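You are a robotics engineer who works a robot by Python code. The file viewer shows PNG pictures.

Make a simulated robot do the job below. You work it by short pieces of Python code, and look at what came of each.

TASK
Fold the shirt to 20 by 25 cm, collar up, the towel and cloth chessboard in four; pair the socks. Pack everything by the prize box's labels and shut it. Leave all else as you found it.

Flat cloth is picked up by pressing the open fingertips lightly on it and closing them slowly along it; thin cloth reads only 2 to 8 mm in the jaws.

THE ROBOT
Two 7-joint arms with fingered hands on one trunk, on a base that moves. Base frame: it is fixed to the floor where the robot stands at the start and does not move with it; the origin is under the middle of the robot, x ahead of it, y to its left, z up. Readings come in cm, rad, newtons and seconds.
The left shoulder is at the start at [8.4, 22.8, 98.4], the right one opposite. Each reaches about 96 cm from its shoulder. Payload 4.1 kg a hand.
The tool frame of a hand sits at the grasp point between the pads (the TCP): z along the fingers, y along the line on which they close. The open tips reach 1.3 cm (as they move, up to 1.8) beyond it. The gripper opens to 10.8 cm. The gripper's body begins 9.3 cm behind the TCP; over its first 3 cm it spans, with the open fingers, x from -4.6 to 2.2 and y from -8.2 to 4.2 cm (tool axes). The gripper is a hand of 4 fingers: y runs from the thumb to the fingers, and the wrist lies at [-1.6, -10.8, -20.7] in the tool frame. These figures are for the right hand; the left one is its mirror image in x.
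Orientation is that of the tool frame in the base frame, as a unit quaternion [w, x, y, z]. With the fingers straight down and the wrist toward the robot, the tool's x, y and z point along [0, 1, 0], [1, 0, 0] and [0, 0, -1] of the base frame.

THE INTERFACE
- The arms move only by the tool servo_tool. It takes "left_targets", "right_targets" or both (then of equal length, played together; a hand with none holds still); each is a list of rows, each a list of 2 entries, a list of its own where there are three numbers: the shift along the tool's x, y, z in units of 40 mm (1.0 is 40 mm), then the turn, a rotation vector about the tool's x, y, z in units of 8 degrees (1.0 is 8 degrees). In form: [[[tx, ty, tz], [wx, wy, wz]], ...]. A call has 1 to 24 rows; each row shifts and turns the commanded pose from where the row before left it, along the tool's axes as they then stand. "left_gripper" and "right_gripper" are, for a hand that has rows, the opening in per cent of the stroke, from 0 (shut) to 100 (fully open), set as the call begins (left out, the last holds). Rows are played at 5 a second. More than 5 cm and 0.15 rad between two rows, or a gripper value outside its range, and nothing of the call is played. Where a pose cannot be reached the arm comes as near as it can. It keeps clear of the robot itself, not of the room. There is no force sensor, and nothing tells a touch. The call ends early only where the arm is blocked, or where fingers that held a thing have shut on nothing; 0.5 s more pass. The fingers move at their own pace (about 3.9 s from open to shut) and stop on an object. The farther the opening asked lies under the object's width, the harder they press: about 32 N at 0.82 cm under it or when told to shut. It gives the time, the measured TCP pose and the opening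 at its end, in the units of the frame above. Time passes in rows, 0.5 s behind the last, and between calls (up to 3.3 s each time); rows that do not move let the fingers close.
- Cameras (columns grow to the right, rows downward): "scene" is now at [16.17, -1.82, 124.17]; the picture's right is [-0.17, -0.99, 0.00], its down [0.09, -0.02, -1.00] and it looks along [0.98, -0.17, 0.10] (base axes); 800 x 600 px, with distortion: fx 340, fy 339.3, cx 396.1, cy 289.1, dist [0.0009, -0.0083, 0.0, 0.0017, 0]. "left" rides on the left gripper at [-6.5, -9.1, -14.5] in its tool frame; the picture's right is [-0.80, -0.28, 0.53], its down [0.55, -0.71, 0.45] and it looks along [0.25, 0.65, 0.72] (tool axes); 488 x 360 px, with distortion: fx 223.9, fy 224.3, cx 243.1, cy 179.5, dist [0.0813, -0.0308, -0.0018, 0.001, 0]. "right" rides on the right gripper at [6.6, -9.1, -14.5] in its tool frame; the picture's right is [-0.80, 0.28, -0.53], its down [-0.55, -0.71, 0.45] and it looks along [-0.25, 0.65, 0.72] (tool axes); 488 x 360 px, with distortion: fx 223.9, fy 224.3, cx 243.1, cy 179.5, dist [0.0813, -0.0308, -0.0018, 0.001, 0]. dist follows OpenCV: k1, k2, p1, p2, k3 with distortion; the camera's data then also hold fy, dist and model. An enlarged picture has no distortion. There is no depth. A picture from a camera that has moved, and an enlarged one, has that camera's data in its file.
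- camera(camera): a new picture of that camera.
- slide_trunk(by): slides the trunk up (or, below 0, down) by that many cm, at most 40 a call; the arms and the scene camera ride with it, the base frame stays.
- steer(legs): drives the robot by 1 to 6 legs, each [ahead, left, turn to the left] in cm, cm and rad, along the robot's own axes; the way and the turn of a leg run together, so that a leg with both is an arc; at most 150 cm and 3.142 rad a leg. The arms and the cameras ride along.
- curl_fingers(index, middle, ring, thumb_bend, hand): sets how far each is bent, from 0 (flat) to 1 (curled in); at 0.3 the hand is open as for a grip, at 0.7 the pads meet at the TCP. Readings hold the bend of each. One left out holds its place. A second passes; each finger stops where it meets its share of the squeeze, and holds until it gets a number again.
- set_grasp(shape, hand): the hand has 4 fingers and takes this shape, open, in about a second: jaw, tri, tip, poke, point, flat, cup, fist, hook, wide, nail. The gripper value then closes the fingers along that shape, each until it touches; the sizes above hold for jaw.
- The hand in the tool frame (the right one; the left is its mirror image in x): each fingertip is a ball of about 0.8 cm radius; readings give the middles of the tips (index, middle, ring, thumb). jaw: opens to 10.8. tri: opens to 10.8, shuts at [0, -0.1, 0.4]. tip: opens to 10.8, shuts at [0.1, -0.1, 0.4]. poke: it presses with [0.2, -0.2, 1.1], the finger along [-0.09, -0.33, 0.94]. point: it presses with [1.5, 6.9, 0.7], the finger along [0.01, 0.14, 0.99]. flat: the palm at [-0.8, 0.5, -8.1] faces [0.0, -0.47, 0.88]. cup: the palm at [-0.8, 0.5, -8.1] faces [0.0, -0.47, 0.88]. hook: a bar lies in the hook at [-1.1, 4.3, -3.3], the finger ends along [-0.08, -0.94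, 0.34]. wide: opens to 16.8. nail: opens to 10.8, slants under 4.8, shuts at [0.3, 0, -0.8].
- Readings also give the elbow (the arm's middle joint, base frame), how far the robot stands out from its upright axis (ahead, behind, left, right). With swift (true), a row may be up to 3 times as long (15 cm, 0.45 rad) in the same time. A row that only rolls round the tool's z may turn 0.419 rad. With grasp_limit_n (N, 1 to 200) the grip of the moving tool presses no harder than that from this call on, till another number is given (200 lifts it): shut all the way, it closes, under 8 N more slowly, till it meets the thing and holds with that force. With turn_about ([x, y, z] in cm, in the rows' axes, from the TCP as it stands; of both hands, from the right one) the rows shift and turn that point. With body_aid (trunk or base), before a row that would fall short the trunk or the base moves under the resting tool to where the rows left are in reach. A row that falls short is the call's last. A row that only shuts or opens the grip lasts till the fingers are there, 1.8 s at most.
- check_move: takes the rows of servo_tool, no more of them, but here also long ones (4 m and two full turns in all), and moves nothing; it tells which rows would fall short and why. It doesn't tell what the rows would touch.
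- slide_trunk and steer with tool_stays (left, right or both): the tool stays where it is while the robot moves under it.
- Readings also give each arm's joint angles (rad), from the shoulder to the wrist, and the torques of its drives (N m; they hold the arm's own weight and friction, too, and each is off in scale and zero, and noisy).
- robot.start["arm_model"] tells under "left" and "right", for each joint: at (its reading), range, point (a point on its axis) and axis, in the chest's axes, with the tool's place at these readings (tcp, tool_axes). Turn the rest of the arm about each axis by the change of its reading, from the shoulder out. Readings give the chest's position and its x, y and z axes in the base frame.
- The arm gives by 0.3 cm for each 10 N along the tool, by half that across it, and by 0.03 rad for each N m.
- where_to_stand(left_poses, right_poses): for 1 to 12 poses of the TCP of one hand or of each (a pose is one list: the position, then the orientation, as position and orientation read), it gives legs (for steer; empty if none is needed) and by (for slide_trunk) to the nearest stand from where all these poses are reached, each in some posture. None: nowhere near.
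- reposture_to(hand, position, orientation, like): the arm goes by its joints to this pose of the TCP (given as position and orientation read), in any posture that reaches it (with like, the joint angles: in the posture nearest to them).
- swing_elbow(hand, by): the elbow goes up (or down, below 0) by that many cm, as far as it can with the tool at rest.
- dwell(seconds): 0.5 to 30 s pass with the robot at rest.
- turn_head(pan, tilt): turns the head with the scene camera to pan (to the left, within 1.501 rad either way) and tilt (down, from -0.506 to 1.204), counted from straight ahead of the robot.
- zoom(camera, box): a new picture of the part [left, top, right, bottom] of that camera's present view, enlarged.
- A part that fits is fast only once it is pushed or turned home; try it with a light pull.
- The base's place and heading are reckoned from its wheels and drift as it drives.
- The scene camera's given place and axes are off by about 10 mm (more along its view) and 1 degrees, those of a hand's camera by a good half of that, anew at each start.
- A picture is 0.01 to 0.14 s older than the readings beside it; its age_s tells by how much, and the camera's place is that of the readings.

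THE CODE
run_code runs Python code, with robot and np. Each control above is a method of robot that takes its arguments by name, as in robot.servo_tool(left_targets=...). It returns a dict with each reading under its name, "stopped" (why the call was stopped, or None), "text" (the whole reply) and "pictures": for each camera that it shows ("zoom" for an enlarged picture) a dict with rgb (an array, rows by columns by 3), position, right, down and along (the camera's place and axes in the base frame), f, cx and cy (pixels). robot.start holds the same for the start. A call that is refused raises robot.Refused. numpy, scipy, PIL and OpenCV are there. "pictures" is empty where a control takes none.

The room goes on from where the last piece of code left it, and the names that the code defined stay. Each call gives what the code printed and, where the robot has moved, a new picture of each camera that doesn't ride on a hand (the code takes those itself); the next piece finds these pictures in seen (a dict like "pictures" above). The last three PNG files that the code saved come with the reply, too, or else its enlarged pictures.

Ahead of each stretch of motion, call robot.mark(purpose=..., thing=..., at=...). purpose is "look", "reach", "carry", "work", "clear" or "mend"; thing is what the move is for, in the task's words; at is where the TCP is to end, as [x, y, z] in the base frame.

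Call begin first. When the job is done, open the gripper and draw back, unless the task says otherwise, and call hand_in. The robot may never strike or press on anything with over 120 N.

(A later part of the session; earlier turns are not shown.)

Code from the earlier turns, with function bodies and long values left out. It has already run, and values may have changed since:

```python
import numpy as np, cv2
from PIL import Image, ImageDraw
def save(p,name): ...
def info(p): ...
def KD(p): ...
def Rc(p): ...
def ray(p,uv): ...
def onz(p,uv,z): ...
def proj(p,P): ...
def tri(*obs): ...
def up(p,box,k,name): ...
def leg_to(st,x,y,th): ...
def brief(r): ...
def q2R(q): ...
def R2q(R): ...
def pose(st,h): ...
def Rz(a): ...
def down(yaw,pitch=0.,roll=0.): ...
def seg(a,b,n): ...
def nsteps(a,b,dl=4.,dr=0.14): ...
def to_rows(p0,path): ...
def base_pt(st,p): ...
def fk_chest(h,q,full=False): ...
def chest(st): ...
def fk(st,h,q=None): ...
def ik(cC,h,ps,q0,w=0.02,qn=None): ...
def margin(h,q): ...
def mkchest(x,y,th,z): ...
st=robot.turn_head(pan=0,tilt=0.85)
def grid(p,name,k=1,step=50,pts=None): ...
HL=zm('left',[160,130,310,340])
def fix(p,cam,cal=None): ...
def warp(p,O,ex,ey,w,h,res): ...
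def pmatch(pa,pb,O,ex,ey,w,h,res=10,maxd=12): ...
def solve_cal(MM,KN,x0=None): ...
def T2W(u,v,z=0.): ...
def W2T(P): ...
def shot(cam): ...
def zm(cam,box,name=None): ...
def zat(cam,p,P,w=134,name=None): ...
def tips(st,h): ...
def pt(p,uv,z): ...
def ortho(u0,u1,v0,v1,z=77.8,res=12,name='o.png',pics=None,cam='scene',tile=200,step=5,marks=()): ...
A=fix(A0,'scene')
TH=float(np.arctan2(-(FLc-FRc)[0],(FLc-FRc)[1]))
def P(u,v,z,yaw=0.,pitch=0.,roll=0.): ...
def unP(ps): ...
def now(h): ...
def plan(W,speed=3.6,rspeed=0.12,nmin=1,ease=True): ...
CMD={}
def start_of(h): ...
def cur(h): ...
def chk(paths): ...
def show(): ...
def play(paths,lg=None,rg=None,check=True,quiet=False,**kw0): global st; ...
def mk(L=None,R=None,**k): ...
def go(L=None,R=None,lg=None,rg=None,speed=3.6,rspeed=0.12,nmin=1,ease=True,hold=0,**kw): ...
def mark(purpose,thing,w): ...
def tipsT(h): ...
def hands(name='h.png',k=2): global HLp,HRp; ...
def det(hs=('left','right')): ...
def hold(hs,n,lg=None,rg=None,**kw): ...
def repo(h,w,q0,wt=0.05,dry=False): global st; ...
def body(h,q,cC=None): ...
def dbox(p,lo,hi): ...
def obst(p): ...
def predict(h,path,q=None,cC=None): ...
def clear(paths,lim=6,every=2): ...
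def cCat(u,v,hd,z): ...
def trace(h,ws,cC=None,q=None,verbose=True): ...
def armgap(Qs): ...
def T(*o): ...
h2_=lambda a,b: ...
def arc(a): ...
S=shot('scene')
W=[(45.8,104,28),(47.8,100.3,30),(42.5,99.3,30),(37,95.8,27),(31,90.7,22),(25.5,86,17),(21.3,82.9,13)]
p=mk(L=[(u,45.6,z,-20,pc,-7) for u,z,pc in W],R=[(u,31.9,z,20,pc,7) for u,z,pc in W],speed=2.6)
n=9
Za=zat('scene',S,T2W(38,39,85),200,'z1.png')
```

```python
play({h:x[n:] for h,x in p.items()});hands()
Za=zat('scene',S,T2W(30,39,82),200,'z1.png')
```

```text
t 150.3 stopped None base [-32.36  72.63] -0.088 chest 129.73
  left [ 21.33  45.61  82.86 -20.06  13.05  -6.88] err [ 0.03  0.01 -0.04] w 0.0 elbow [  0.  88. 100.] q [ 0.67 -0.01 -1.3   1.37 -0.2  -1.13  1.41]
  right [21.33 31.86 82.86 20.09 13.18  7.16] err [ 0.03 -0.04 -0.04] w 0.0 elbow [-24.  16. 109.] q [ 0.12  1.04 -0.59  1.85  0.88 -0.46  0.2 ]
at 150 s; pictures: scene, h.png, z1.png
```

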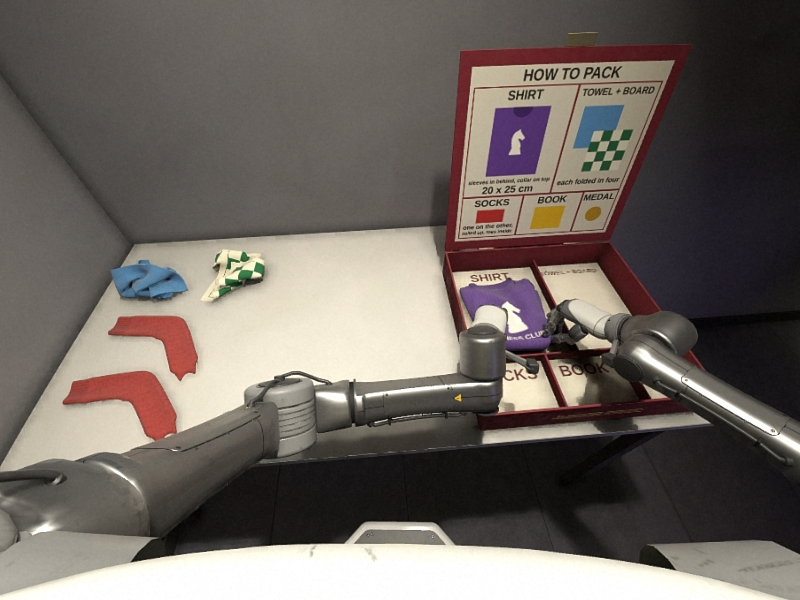

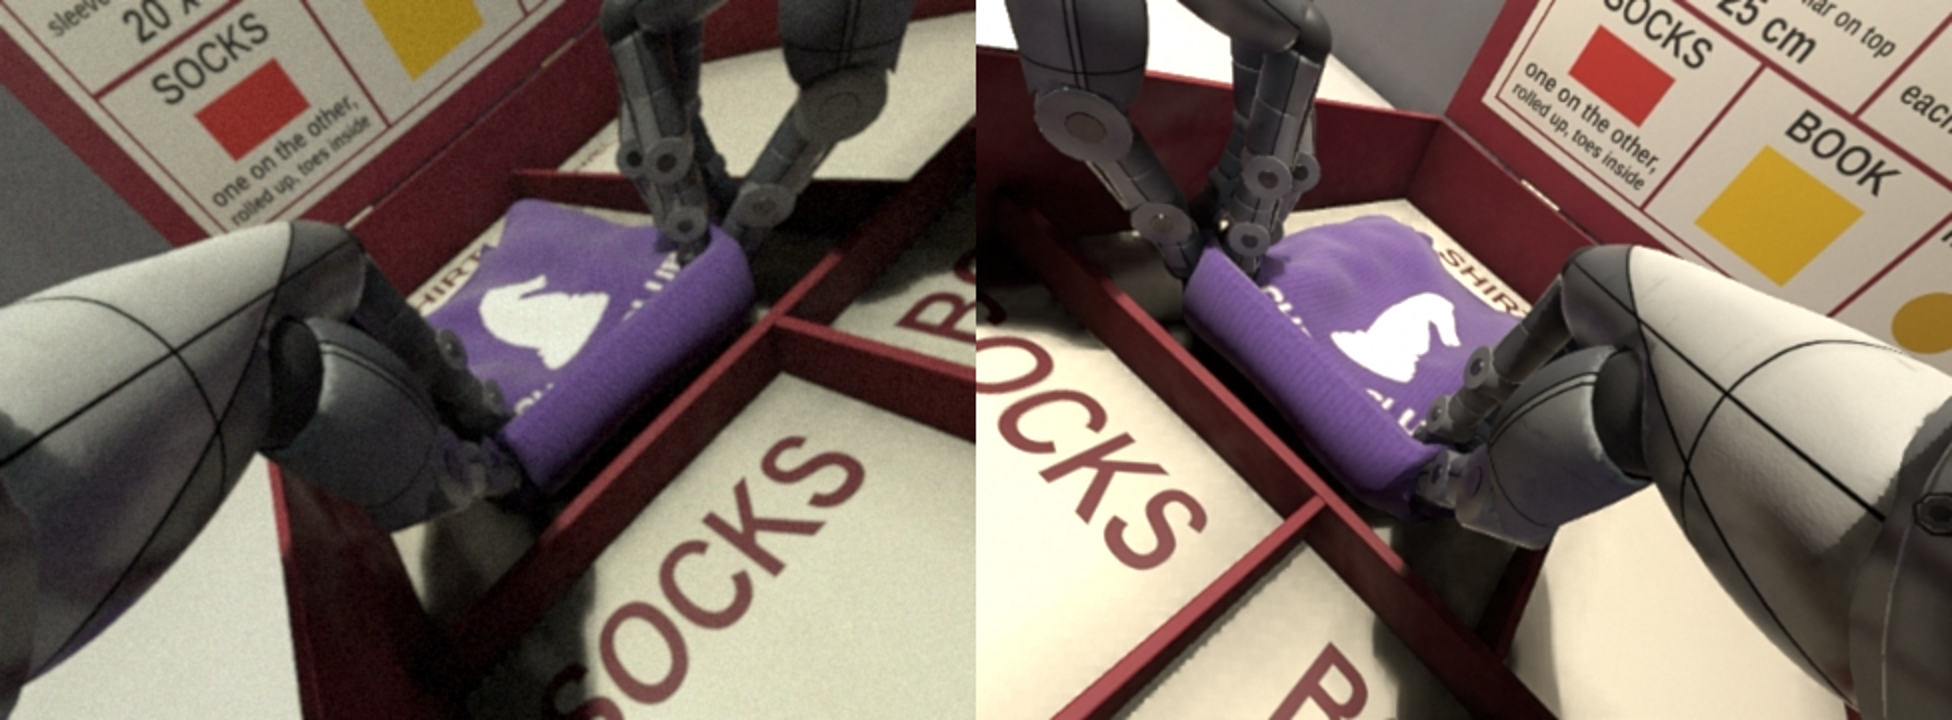

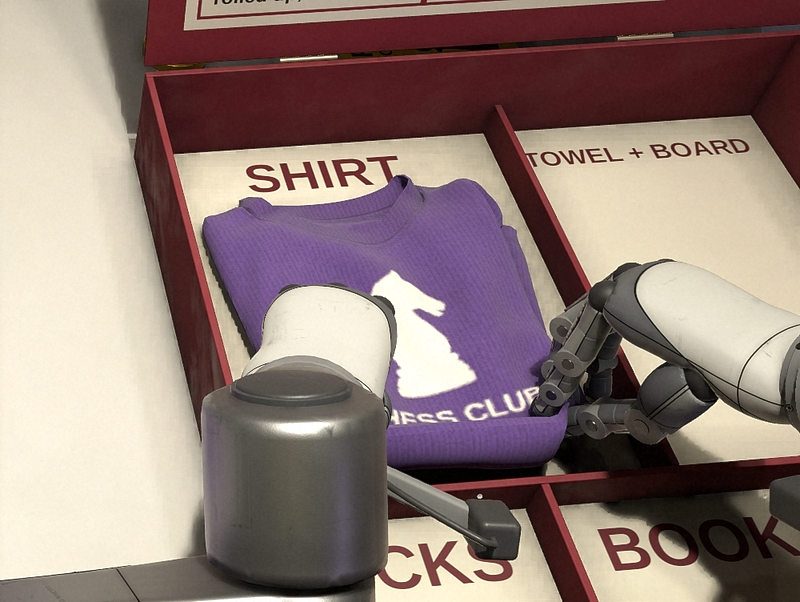

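```python
mark('clear','shirt',(25,80,100))
p=mk(L=[(21.0,45.6,84.2,-20,13,-7),(19.3,45.6,86.3,-20,12,-7),(19,49,94,-20,6,-4),(26,82,100,-20,0,0)],R=[(21.0,31.9,84.2,20,13,7),(19.3,31.9,86.3,20,12,7),(19,31,94,20,6,4),(20,22,102,10,0,0)],speed=3.2)
for h in p: p[h]=[start_of(h)]*4+p[h]
print(len(p['left']),chk(p));armgap(clear(p))
play(p,28,28);hands()
O=ortho(10,55,15,60,z=80.5,res=20,tile=160)
```

```text
20 (True, 'every row is in reach')
 clear left {('fore', 'box'): (5.2, 2), ('palm', 'box'): (3.8, 2), ('thenar', 'box'): (2.2, 2)} end q [ 0.56  0.67 -0.69  2.23  0.48 -1.59  0.85] min margin 0.27
 clear right {} end q [ 0.24  1.44 -0.41  2.07  1.1  -0.88  0.47] min margin 0.36
 arm gap (8.2, 'cam', 'cam', 2)
t 155.5 stopped None base [-32.36  72.63] -0.088 chest 129.6
  left [ 26.04  81.99 100.03 -20.19  -0.1    0.06] err [ 0.04 -0.01  0.03] w 2.96 elbow [  2. 116. 109.] q [ 0.63  0.77 -0.79  2.26  0.52 -1.54  0.95]
  right [ 20.    21.85 101.97  10.    -0.08   0.24] err [ 0.   -0.15 -0.03] w 3.09 elbow [-24.  10. 125.] q [ 0.24  1.46 -0.41  2.08  1.12 -0.87  0.47]
at 156 s; pictures: scene, h.png, o.png
```

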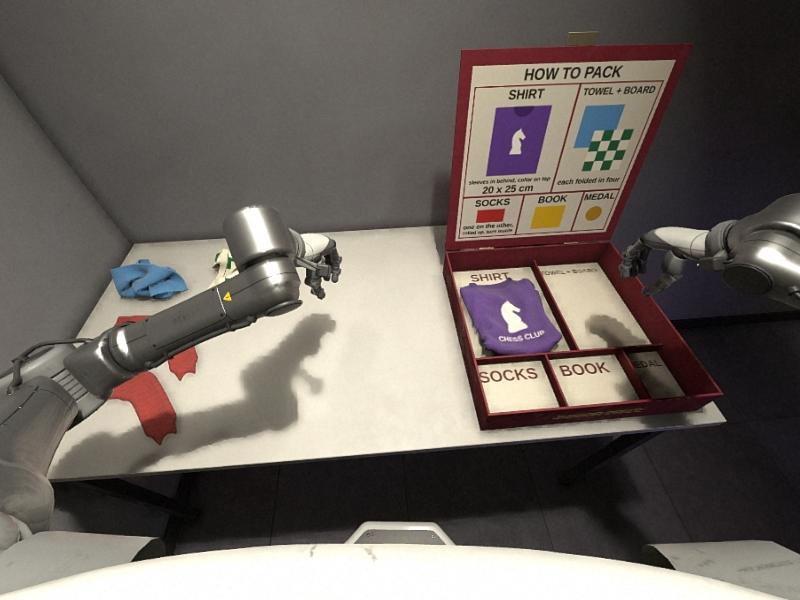

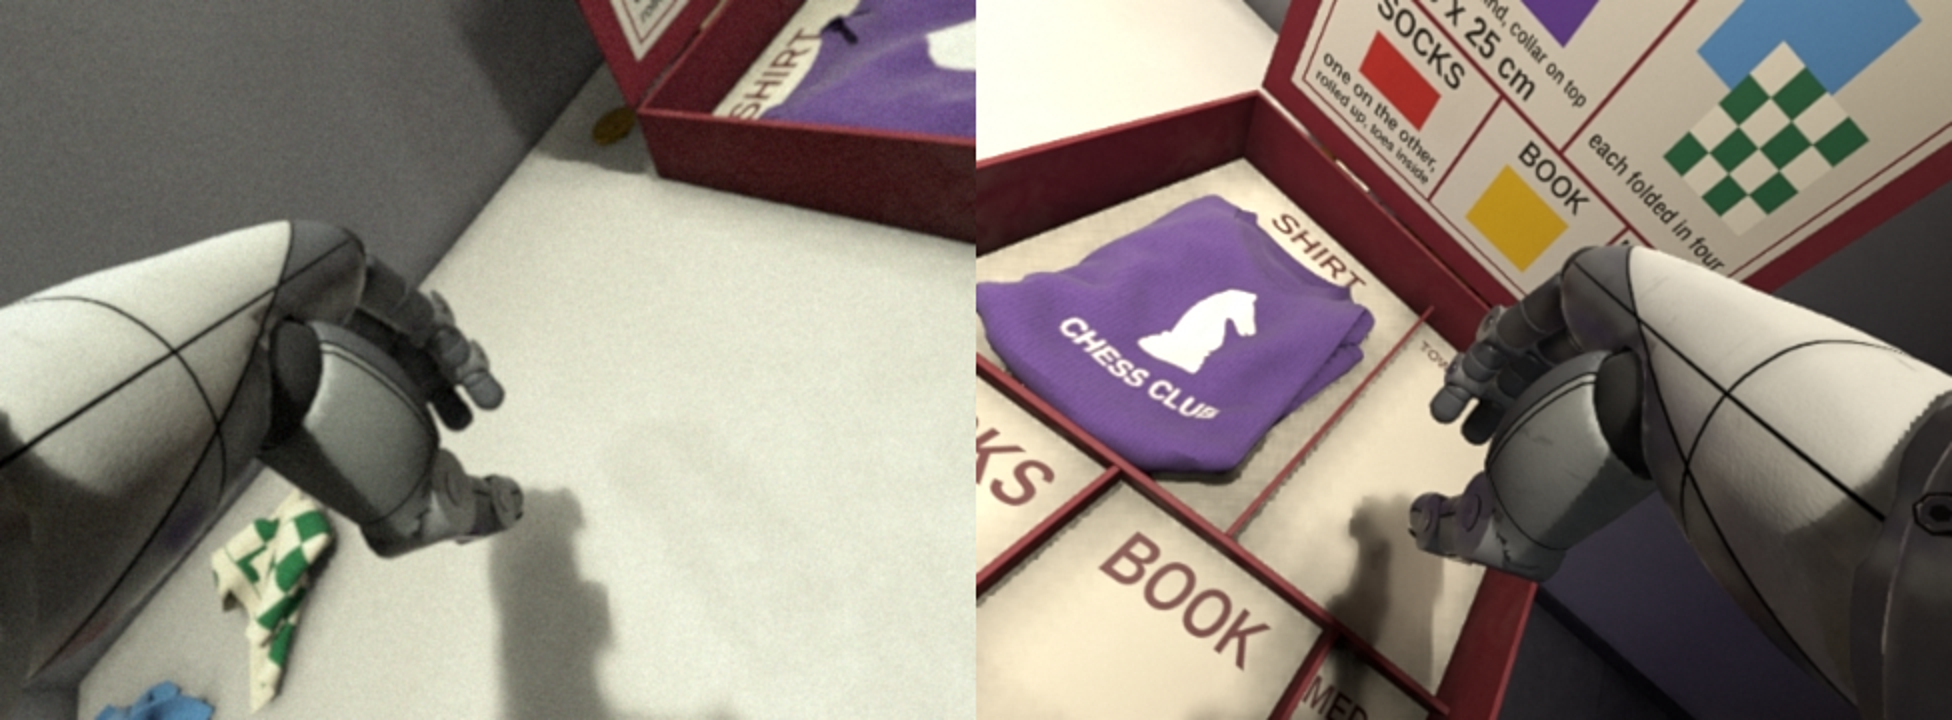

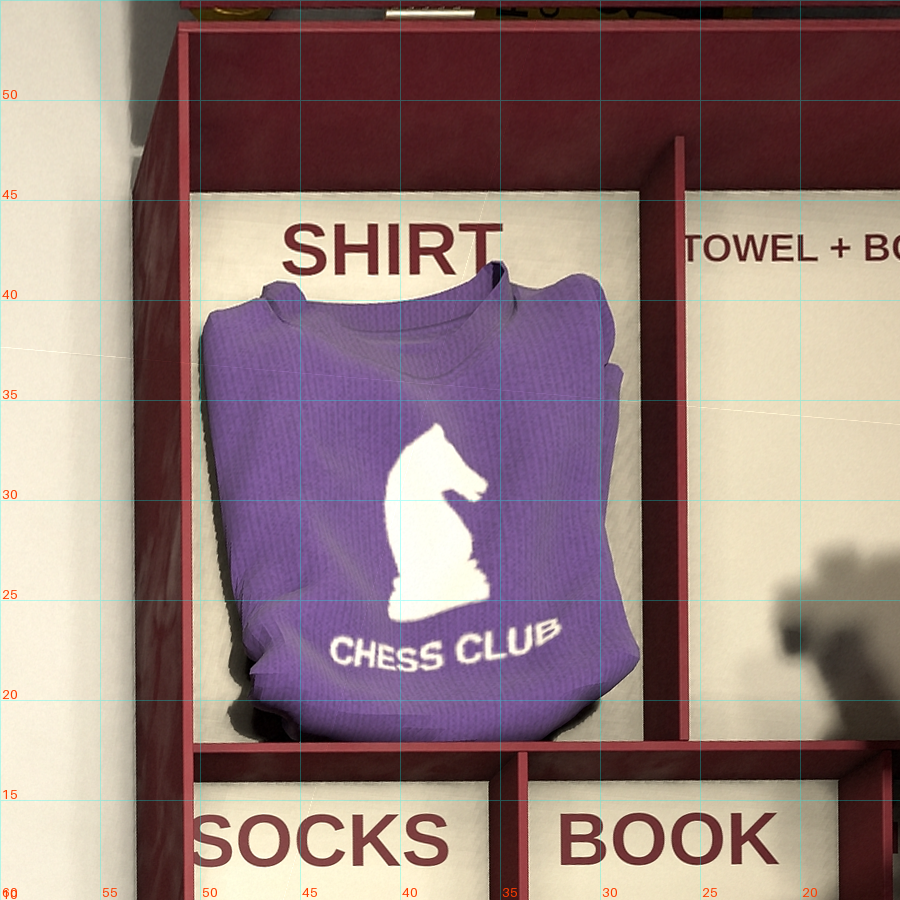

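```python
S=shot('scene');Za=zat('scene',S,T2W(30,39,81),134,'z1.png')
Zr=zm('right',[0,80,215,255]);Image.fromarray(Zr['rgb']).resize((976,720),Image.BICUBIC).save('z2.png')
Zt=zat('scene',S,T2W(52,135,80),134,'z3.png')
```

```text
at 156 s; pictures: z1.png, z2.png, z3.png
```

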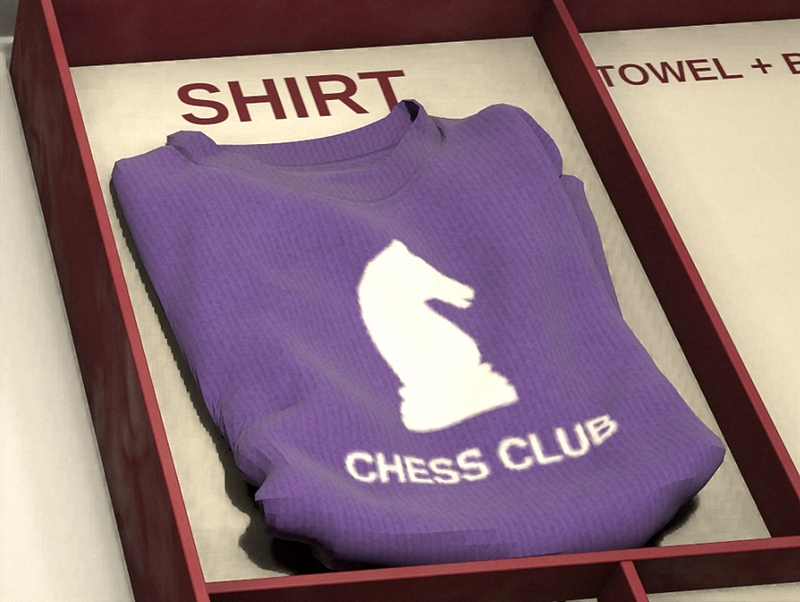

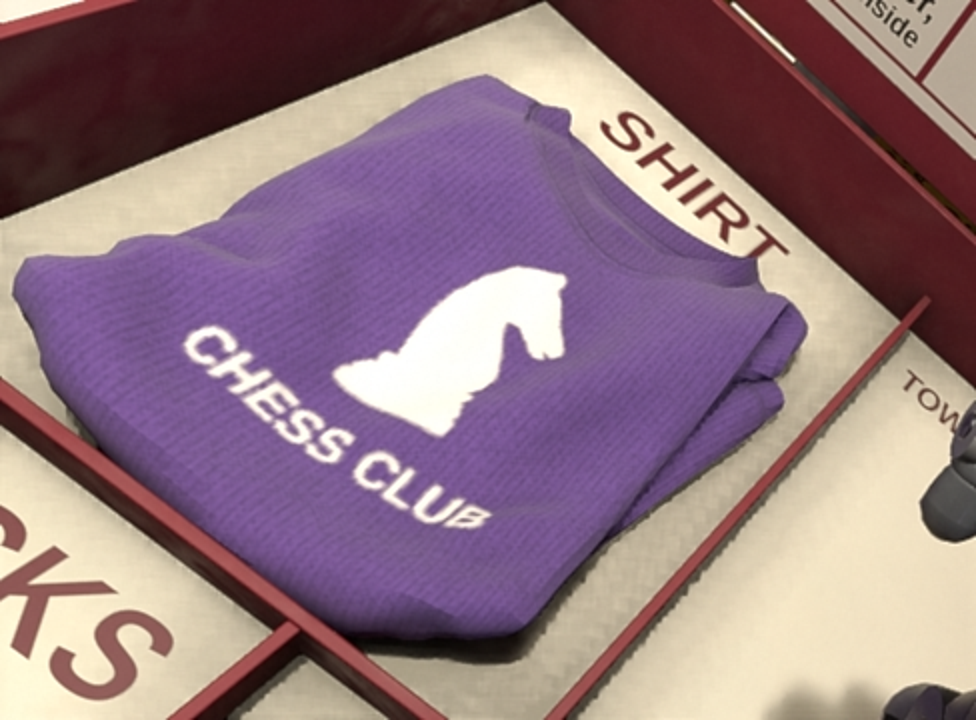

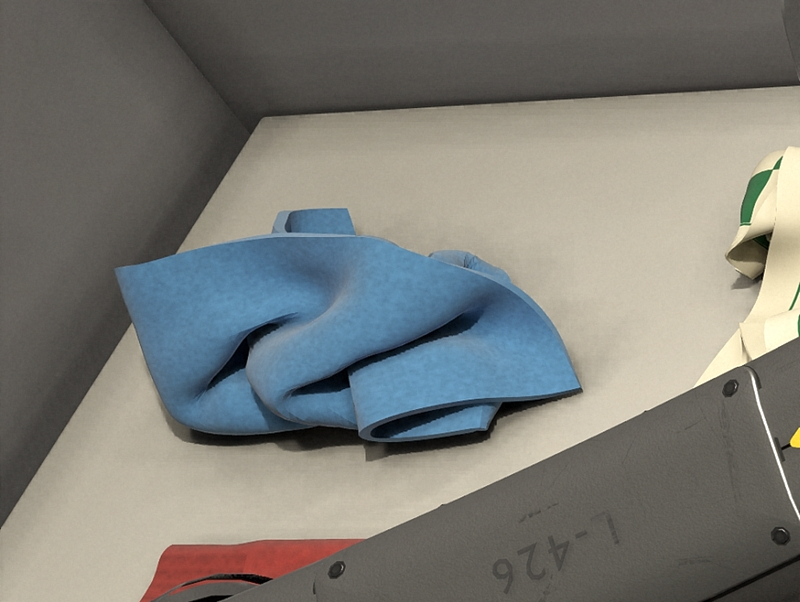

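```python
for nm,a,b in [('shoulderL',(117,163),(487,78)),('collarL',(185,132),(566,112)),('collarR',(410,100),(752,260)),('shoulderR',(505,105),(790,300)),('hemR',(575,178),(778,390)),('ear',(396,240),(565,277)),('base',(405,430),(333,372)),('C',(350,470),(192,345)),('cornerR',(724,452),(522,622)),('cornerL',(256,497),(22,262))]:
    print(nm,*T((Za,a),(Zr,h2_(*b))))
hands()
Ztl=zm('left',[20,300,130,360]);Image.fromarray(Ztl['rgb']).save('z2.png')
HLf=fix(HL,'left')
print('towel corner R',T((Zt,(582,390)),(HLf,(125.5,239.5))))
print('towel corner L',T((Zt,(116,268)),(HLf,(-1,285))))
print(pt(Zt,(582,390),78.3),[pt(Zt,(116,268),z) for z in(82,84,86,88)])
```

```text
shoulderL [40.2  49.09 79.25] [0.09 0.09]
collarL [41.54 45.65 79.62] [0.06 0.06]
collarR [42.84 34.48 79.26] [0.12 0.12]
shoulderR [40.42 31.34 81.5 ] [0.04 0.04]
hemR [37.03 28.79 79.99] [0.01 0.01]
ear [33.22 38.49 81.26] [0. 0.]
base [24.13 40.61 80.46] [0.05 0.05]
C [21.74 43.67 81.28] [0.15 0.15]
cornerR [20.89 29.25 82.35] [0.05 0.05]
cornerL [20.21 48.03 82.3 ] [0.17 0.17]
towel corner R (array([ 47.44, 126.09,  78.05]), array([0.14, 0.14]))
towel corner L (array([ 51.09, 145.62,  84.22]), array([0.12, 0.12]))
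[ 47.03 125.76  78.3 ] [array([ 53.63, 148.22,  82.  ]), array([ 51.5 , 145.98,  84.  ]), array([ 49.38, 143.74,  86.  ]), array([ 47.25, 141.5 ,  88.  ])]
at 156 s; pictures: h.png, z2.png
```

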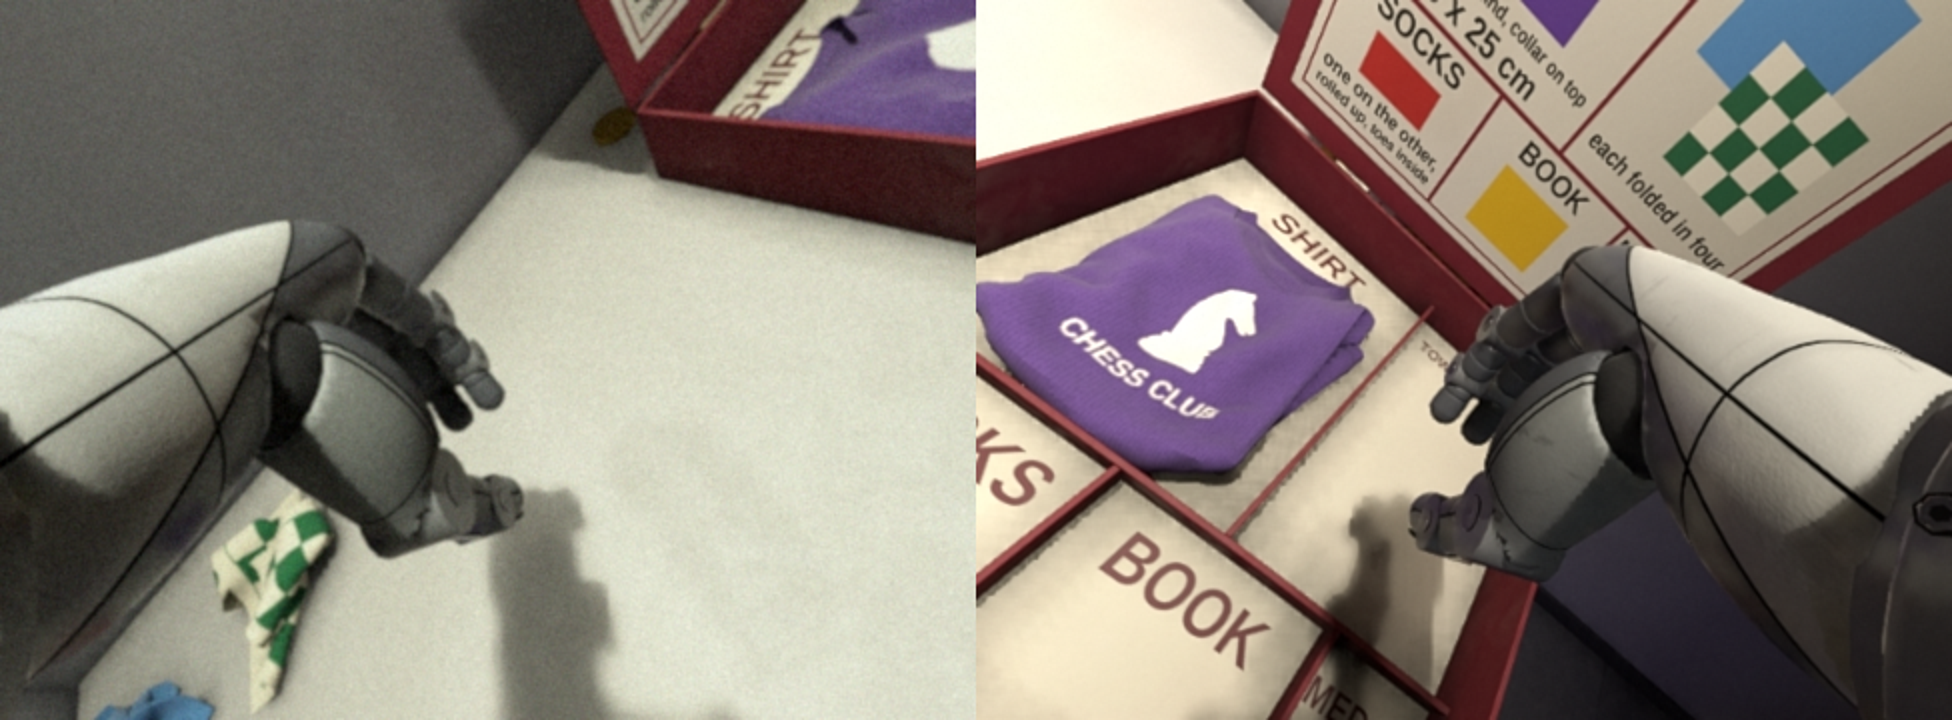

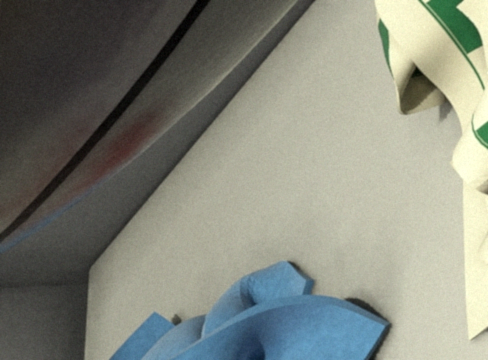

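```python
h9=r'''
def drive(u,v,hd=0.,**kw):
    global st
    b=T2W(u,v);st=robot.steer(legs=[leg_to(st,b[0],b[1],TH+np.radians(hd))],**kw);CMD.clear();show()
def head(pan,tilt):
    global st
    st=robot.turn_head(pan=pan,tilt=tilt)
def trunk(by,**kw):
    global st
    st=robot.slide_trunk(by=by,**kw);CMD.clear();show()
'''
open('helpers.py','a').write(h9);exec(h9)
mark('reach','towel',(32,107,100))
drive(-28,96,0)
head(0.2,0.85)
O=ortho(-3,73,50,155,z=77.7,res=12,tile=300);hands()
```

```text
t 157.9 stopped None base [-28.18  95.87] -0.007 chest 129.6
  left [ 29.21 110.36 100.06 -15.04  -0.13   0.22] err [0. 0. 0.] w 2.96 elbow [  3. 142. 109.] q [ 0.63  0.77 -0.79  2.26  0.52 -1.54  0.95]
  right [ 28.52  49.93 101.99  15.11  -0.08   0.09] err [0. 0. 0.] w 3.09 elbow [-14.  34. 125.] q [ 0.24  1.46 -0.41  2.08  1.12 -0.87  0.47]
at 159 s; pictures: scene, o.png, h.png
```

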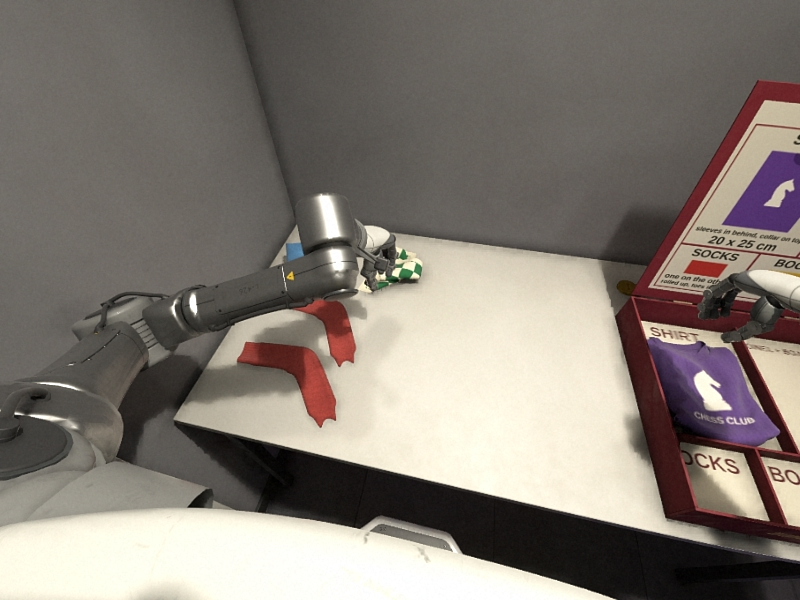

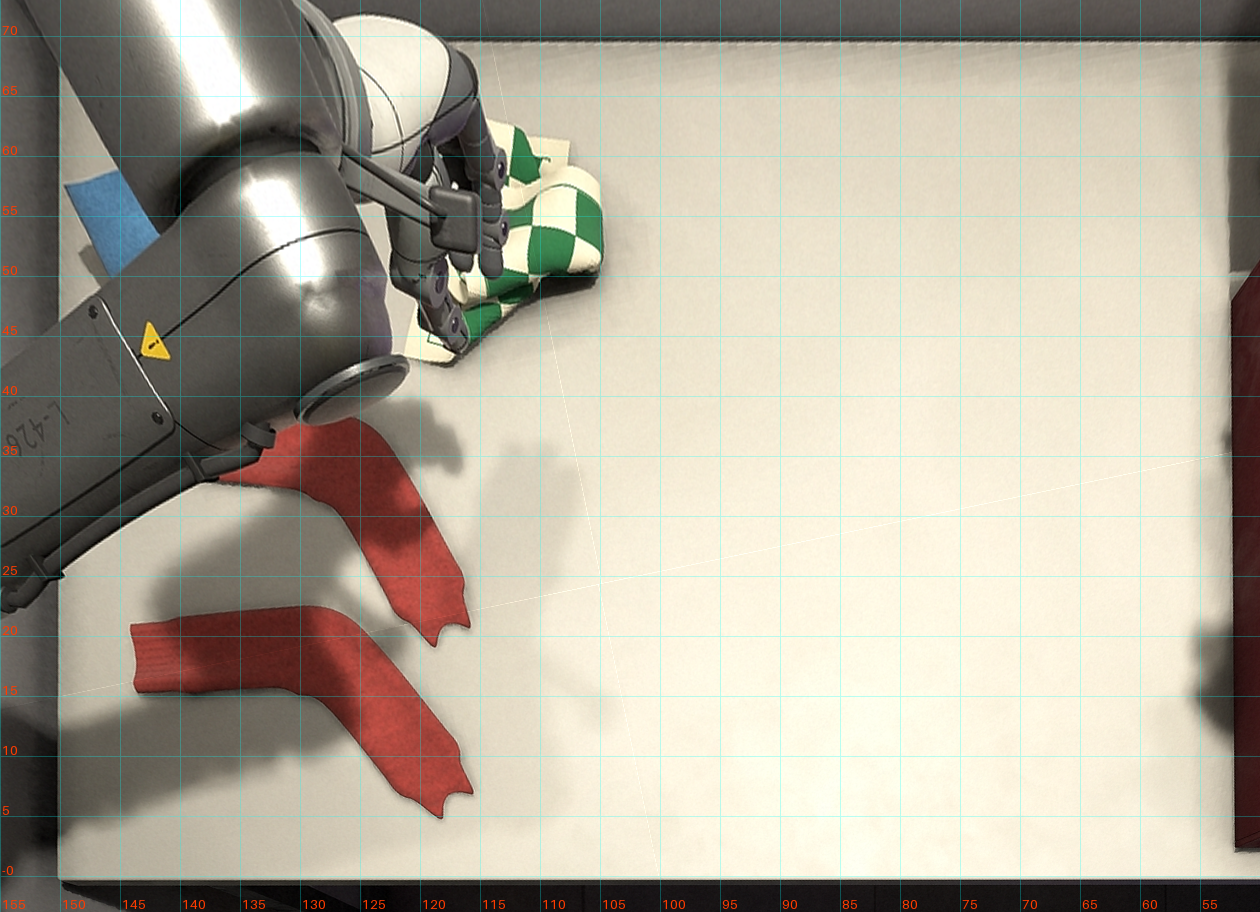

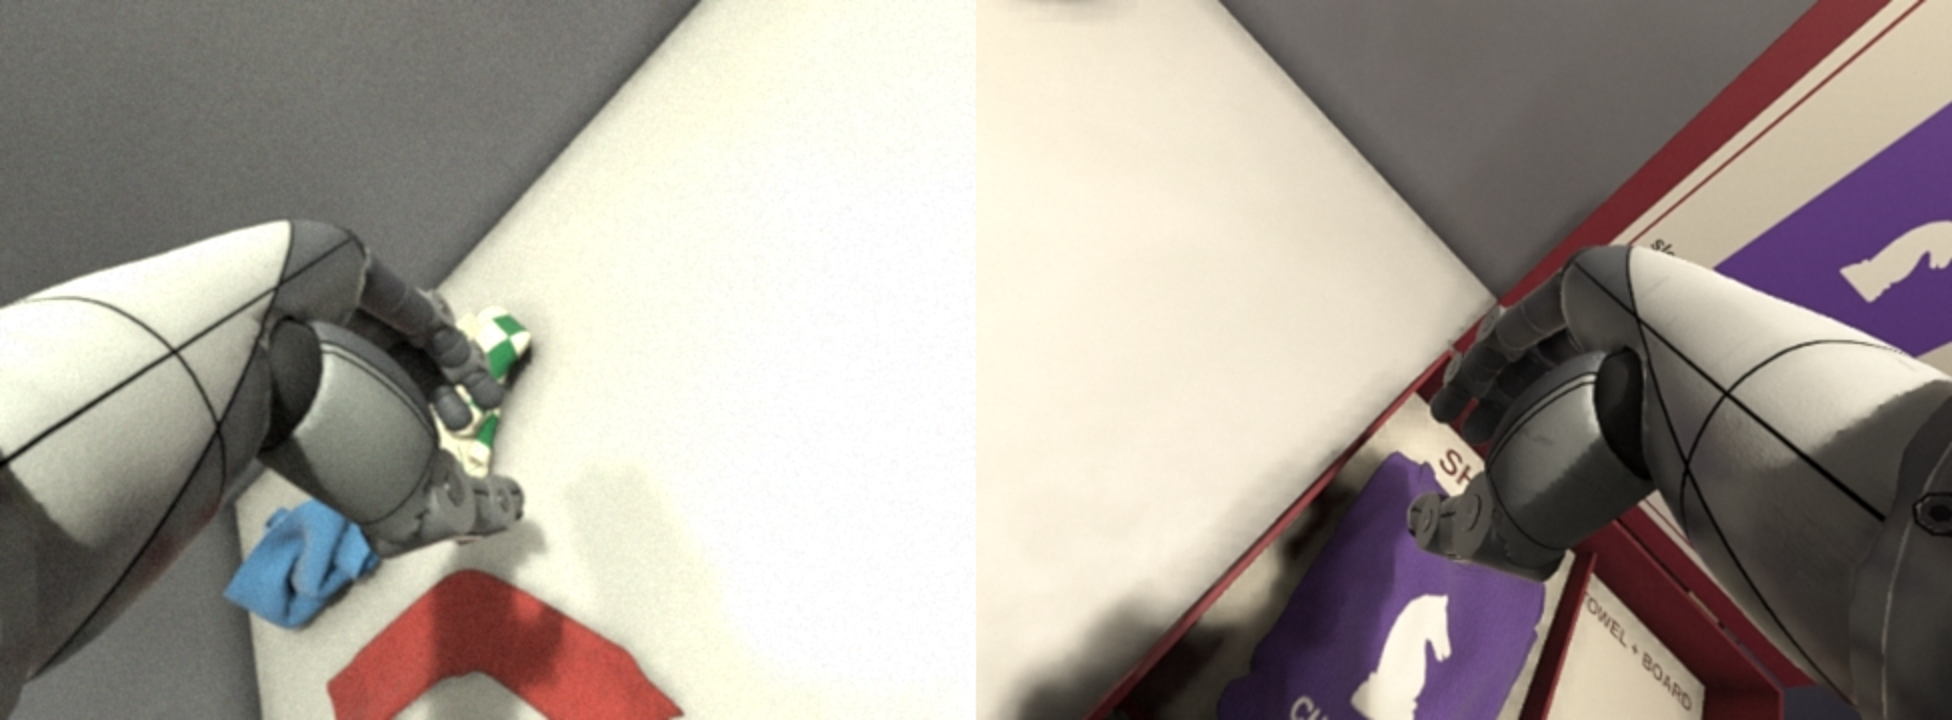

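```python
S=shot('scene')
def plane(p,a,b):
    n=np.cross(ray(p,a)[0],ray(p,b)[0]);n/=np.linalg.norm(n);return n,n@p['position']
def wallx(p,uv):
    o=W2T(p['position']);d=Rz(-TH).apply(ray(p,uv)[0]);return o[:2],d[:2]/np.linalg.norm(d[:2])
o1,d1=wallx(S,(264,110));o2,d2=wallx(A,(60,150))
t=np.linalg.solve(np.c_[d1,-d2],o2-o1);print('wall corner',o1+t[0]*d1)
print('wall base',W2T(onz(S,(243,492),0)),W2T(onz(S,(262,492),0)))
Ztl=zm('left',[100,235,205,325]);Image.fromarray(Ztl['rgb']).resize((976,720),Image.BICUBIC).save('z2.png')
Zt2=zat('scene',S,T2W(52,140,80),134,'z1.png')
up(HLf,(0,200,140,330),7,'z3.png')
```

```text
wall corner [ 70.79 152.05]
wall base [ -3.34 162.1    0.  ] [ -1.75 154.81   0.  ]
at 159 s; pictures: z2.png, z1.png, z3.png
```

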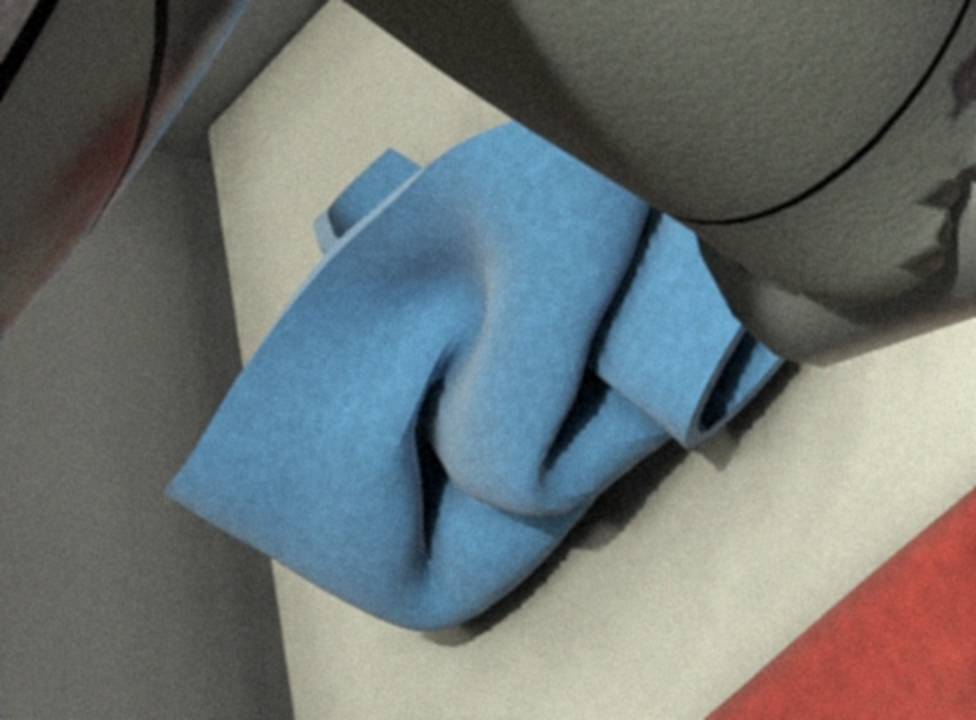

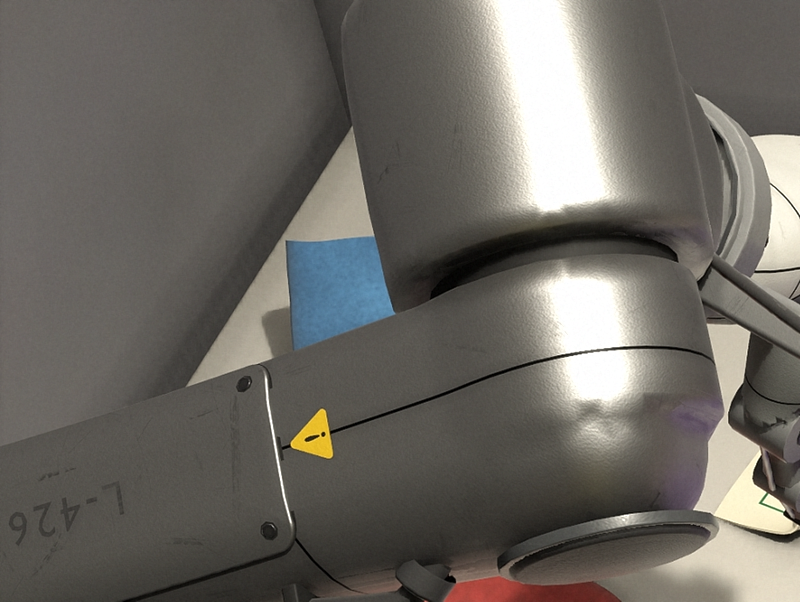

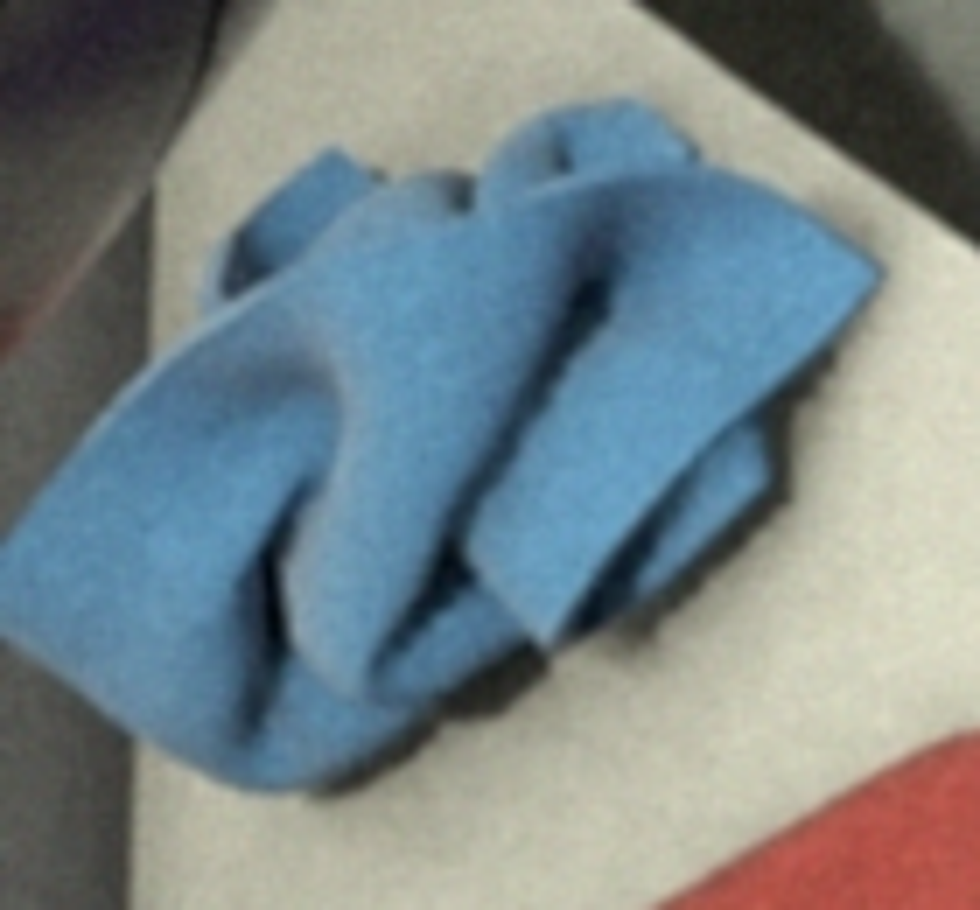

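```python
h10=r'''
def curve3(pa,A_,pb,B_,zr=(77,95)):
    B_=np.array(B_,float);s=np.linspace(0,len(B_)-1,400);Bd=np.c_[np.interp(s,range(len(B_)),B_[:,0]),np.interp(s,range(len(B_)),B_[:,1])]
    rb=ray(pb,Bd);ob=np.array(pb['position']);out=[]
    for a in A_:
        d=ray(pa,a)[0];oa=np.array(pa['position']);n=np.cross(d,ob-oa);n/=np.linalg.norm(n);f=rb@n
        c=[]
        for i in np.where(np.sign(f[:-1])!=np.sign(f[1:]))[0]:
            X=W2T(tri((pa,a),(pb,Bd[i]))[0])
            if zr[0]<X[2]<zr[1]: c.append(X.round(1))
        out.append(c);print(a,c)
    return out
'''
open('helpers.py','a').write(h10);exec(h10)
A_=[(116,268),(150,262),(200,248),(250,240),(300,236),(350,237),(385,241),(430,257),(480,273),(520,290),(545,315),(565,355),(580,386)]
print('L',T((Zt,(116,268)),(Ztl,h2_(166,492)),(Zt2,(286,240))))
c1=curve3(Zt,A_,Ztl,[h2_(*x) for x in[(166,492),(215,415),(245,365),(290,305),(330,255),(380,212),(420,172),(465,140),(510,122)]])
c2=curve3(Zt,A_,HLf,[((x+.5)/7-.5,200+(y+.5)/7-.5) for x,y in[(0,545),(80,440),(160,355),(230,305),(300,255),(350,215),(420,205),(500,195),(600,170),(700,165),(780,195),(885,270)]])
print('side edge');curve3(Zt,[(124,292),(135,325),(150,370),(165,408)],Ztl,[h2_(*x) for x in[(166,492),(230,538),(300,577),(370,613),(420,630)]]);
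print('R flap',T((Zt,(362,437)),(Ztl,h2_(690,447))),T((Zt,(348,373)),(Ztl,h2_(592,368))))
```

```text
L (array([ 49.93, 144.09,  85.55]), array([0.16, 0.19, 0.1 ]))
(116, 268) []
(150, 262) [array([ 44.3, 136.8,  91. ])]
(200, 248) [array([ 46.3, 136.4,  89.8])]
(250, 240) [array([ 43.9, 131.9,  92.2])]
(300, 236) [array([ 42.8, 128.8,  93.3])]
(350, 237) [array([ 42. , 126.1,  93.9])]
(385, 241) [array([ 44.5, 127.1,  91.2])]
(430, 257) []
(480, 273) []
(520, 290) []
(545, 315) []
(565, 355) []
(580, 386) []
(116, 268) []
(150, 262) []
(200, 248) []
(250, 240) [array([ 44.2, 132.1,  92. ])]
(300, 236) [array([ 59.1, 143.8,  78.3])]
(350, 237) [array([ 57.8, 140.3,  79.3])]
(385, 241) [array([ 54.9, 136.2,  81.6])]
(430, 257) [array([ 53.2, 133.3,  81.9])]
(480, 273) [array([ 51.9, 130.4,  81.9])]
(520, 290) [array([ 50.9, 128.4,  81.5])]
(545, 315) [array([ 50.6, 127.9,  80. ])]
(565, 355) [array([ 49.6, 127.4,  78.2])]
(580, 386) []
side edge
(124, 292) [array([ 51.2, 146.3,  82.7])]
(135, 325) [array([ 50.1, 146. ,  81.6])]
(150, 370) [array([ 49.6, 146.8,  78.9])]
(165, 408) []
R flap (array([ 44.78, 134.99,  78.5 ]), array([0.12, 0.12])) (array([ 47.62, 135.88,  79.98]), array([0.16, 0.16]))
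at 159 s; pictures: none, as the robot has not moved
```

```python
_obst0=obst
def obst(p):
    o=_obst0(p);o['leftwall']=152-p[1];o['backwall']=71.5-p[0];return o
p=mk(L=[(42,120,98,8),(47,134,95,28),(49.5,141,91,35)],speed=3.6)
print(len(p['left']),chk(p));Qs=clear(p,every=1)
print([body('left',q)[5][0].round(0).tolist() for q in Qs['left']])
trace('left',[(49.5,141,91,35),(50.8,142.5,83.5,35),(50.8,142.5,95,35),(42,125,112,15),(38,100,112,0),(20,95,85,0)],q=Qs['left'][-1]);
```

```text
13 (True, 'every row is in reach')
 clear left {('upper', 'leftwall'): (3.8, 9), ('fore', 'leftwall'): (5.7, 11), ('palm', 'leftwall'): (5.5, 12)} end q [ 0.73  0.75 -0.66  1.21  0.44 -1.2   1.11] min margin 0.32
[[3.0, 142.0, 109.0], [4.0, 141.0, 109.0], [4.0, 141.0, 109.0], [5.0, 141.0, 110.0], [5.0, 141.0, 110.0], [5.0, 141.0, 110.0], [5.0, 141.0, 110.0], [5.0, 141.0, 110.0], [5.0, 142.0, 111.0], [5.0, 142.0, 111.0], [5.0, 142.0, 111.0], [6.0, 141.0, 111.0], [6.0, 141.0, 111.0]]
left err 0.00 margin 0.15 end q [ 0.61  0.4  -1.33  2.02  0.02 -1.67  1.52] elbow [  3. 129. 101.] {('upper', 'leftwall'): (1.1, 6)}
at 159 s; pictures: scene
```

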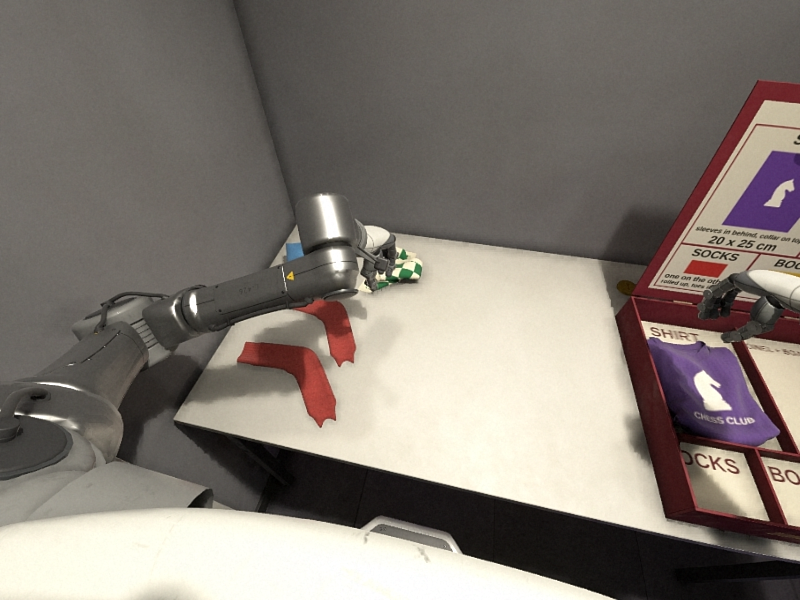

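```python
mark('reach','towel',(50.8,142.5,83.5))
st=robot.swing_elbow(hand='left',by=-5);CMD.clear();show()
p=mk(L=[(42,120,98,8),(47,134,95,28),(49.3,140.5,91.5,35)],speed=3.6)
print(len(p['left']),chk(p));Qs=clear(p,every=1)
play(p,lg=50);hands()
Ztl2=zm('left',[190,170,350,300]);Image.fromarray(Ztl2['rgb']).resize((976,720),Image.BICUBIC).save('z2.png')
Zt2=zat('scene',S,T2W(50,140,85),134,'z1.png')
```

```text
t 159.9 stopped None base [-28.18  95.87] -0.007 chest 129.68
  left [ 29.21 110.33 100.05 -15.04  -0.1    0.06] err [0. 0. 0.] w 2.96 elbow [  1. 138. 103.] q [ 0.52  0.59 -0.62  2.24  0.45 -1.66  0.76]
  right [ 28.52  49.88 102.    15.11  -0.08   0.09] err [0. 0. 0.] w 3.09 elbow [-14.  34. 125.] q [ 0.24  1.46 -0.41  2.08  1.11 -0.87  0.47]
12 (True, 'every row is in reach')
 clear left {} end q [ 0.69  0.64 -0.45  1.2   0.3  -1.27  0.98] min margin 0.34
t 163.2 stopped None base [-28.18  95.87] -0.007 chest 129.55
  left [ 49.36 140.51  91.44  34.87   0.13   0.22] err [ 0.06  0.01 -0.06] w 5.21 elbow [  6. 138. 108.] q [ 0.68  0.63 -0.42  1.22  0.28 -1.28  0.96]
  right [ 28.53  49.96 102.    15.11  -0.08   0.09] err [0. 0. 0.] w 3.09 elbow [-14.  34. 125.] q [ 0.23  1.46 -0.4   2.08  1.12 -0.87  0.47]
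at 163 s; pictures: scene, h.png, z2.png, z1.png
```

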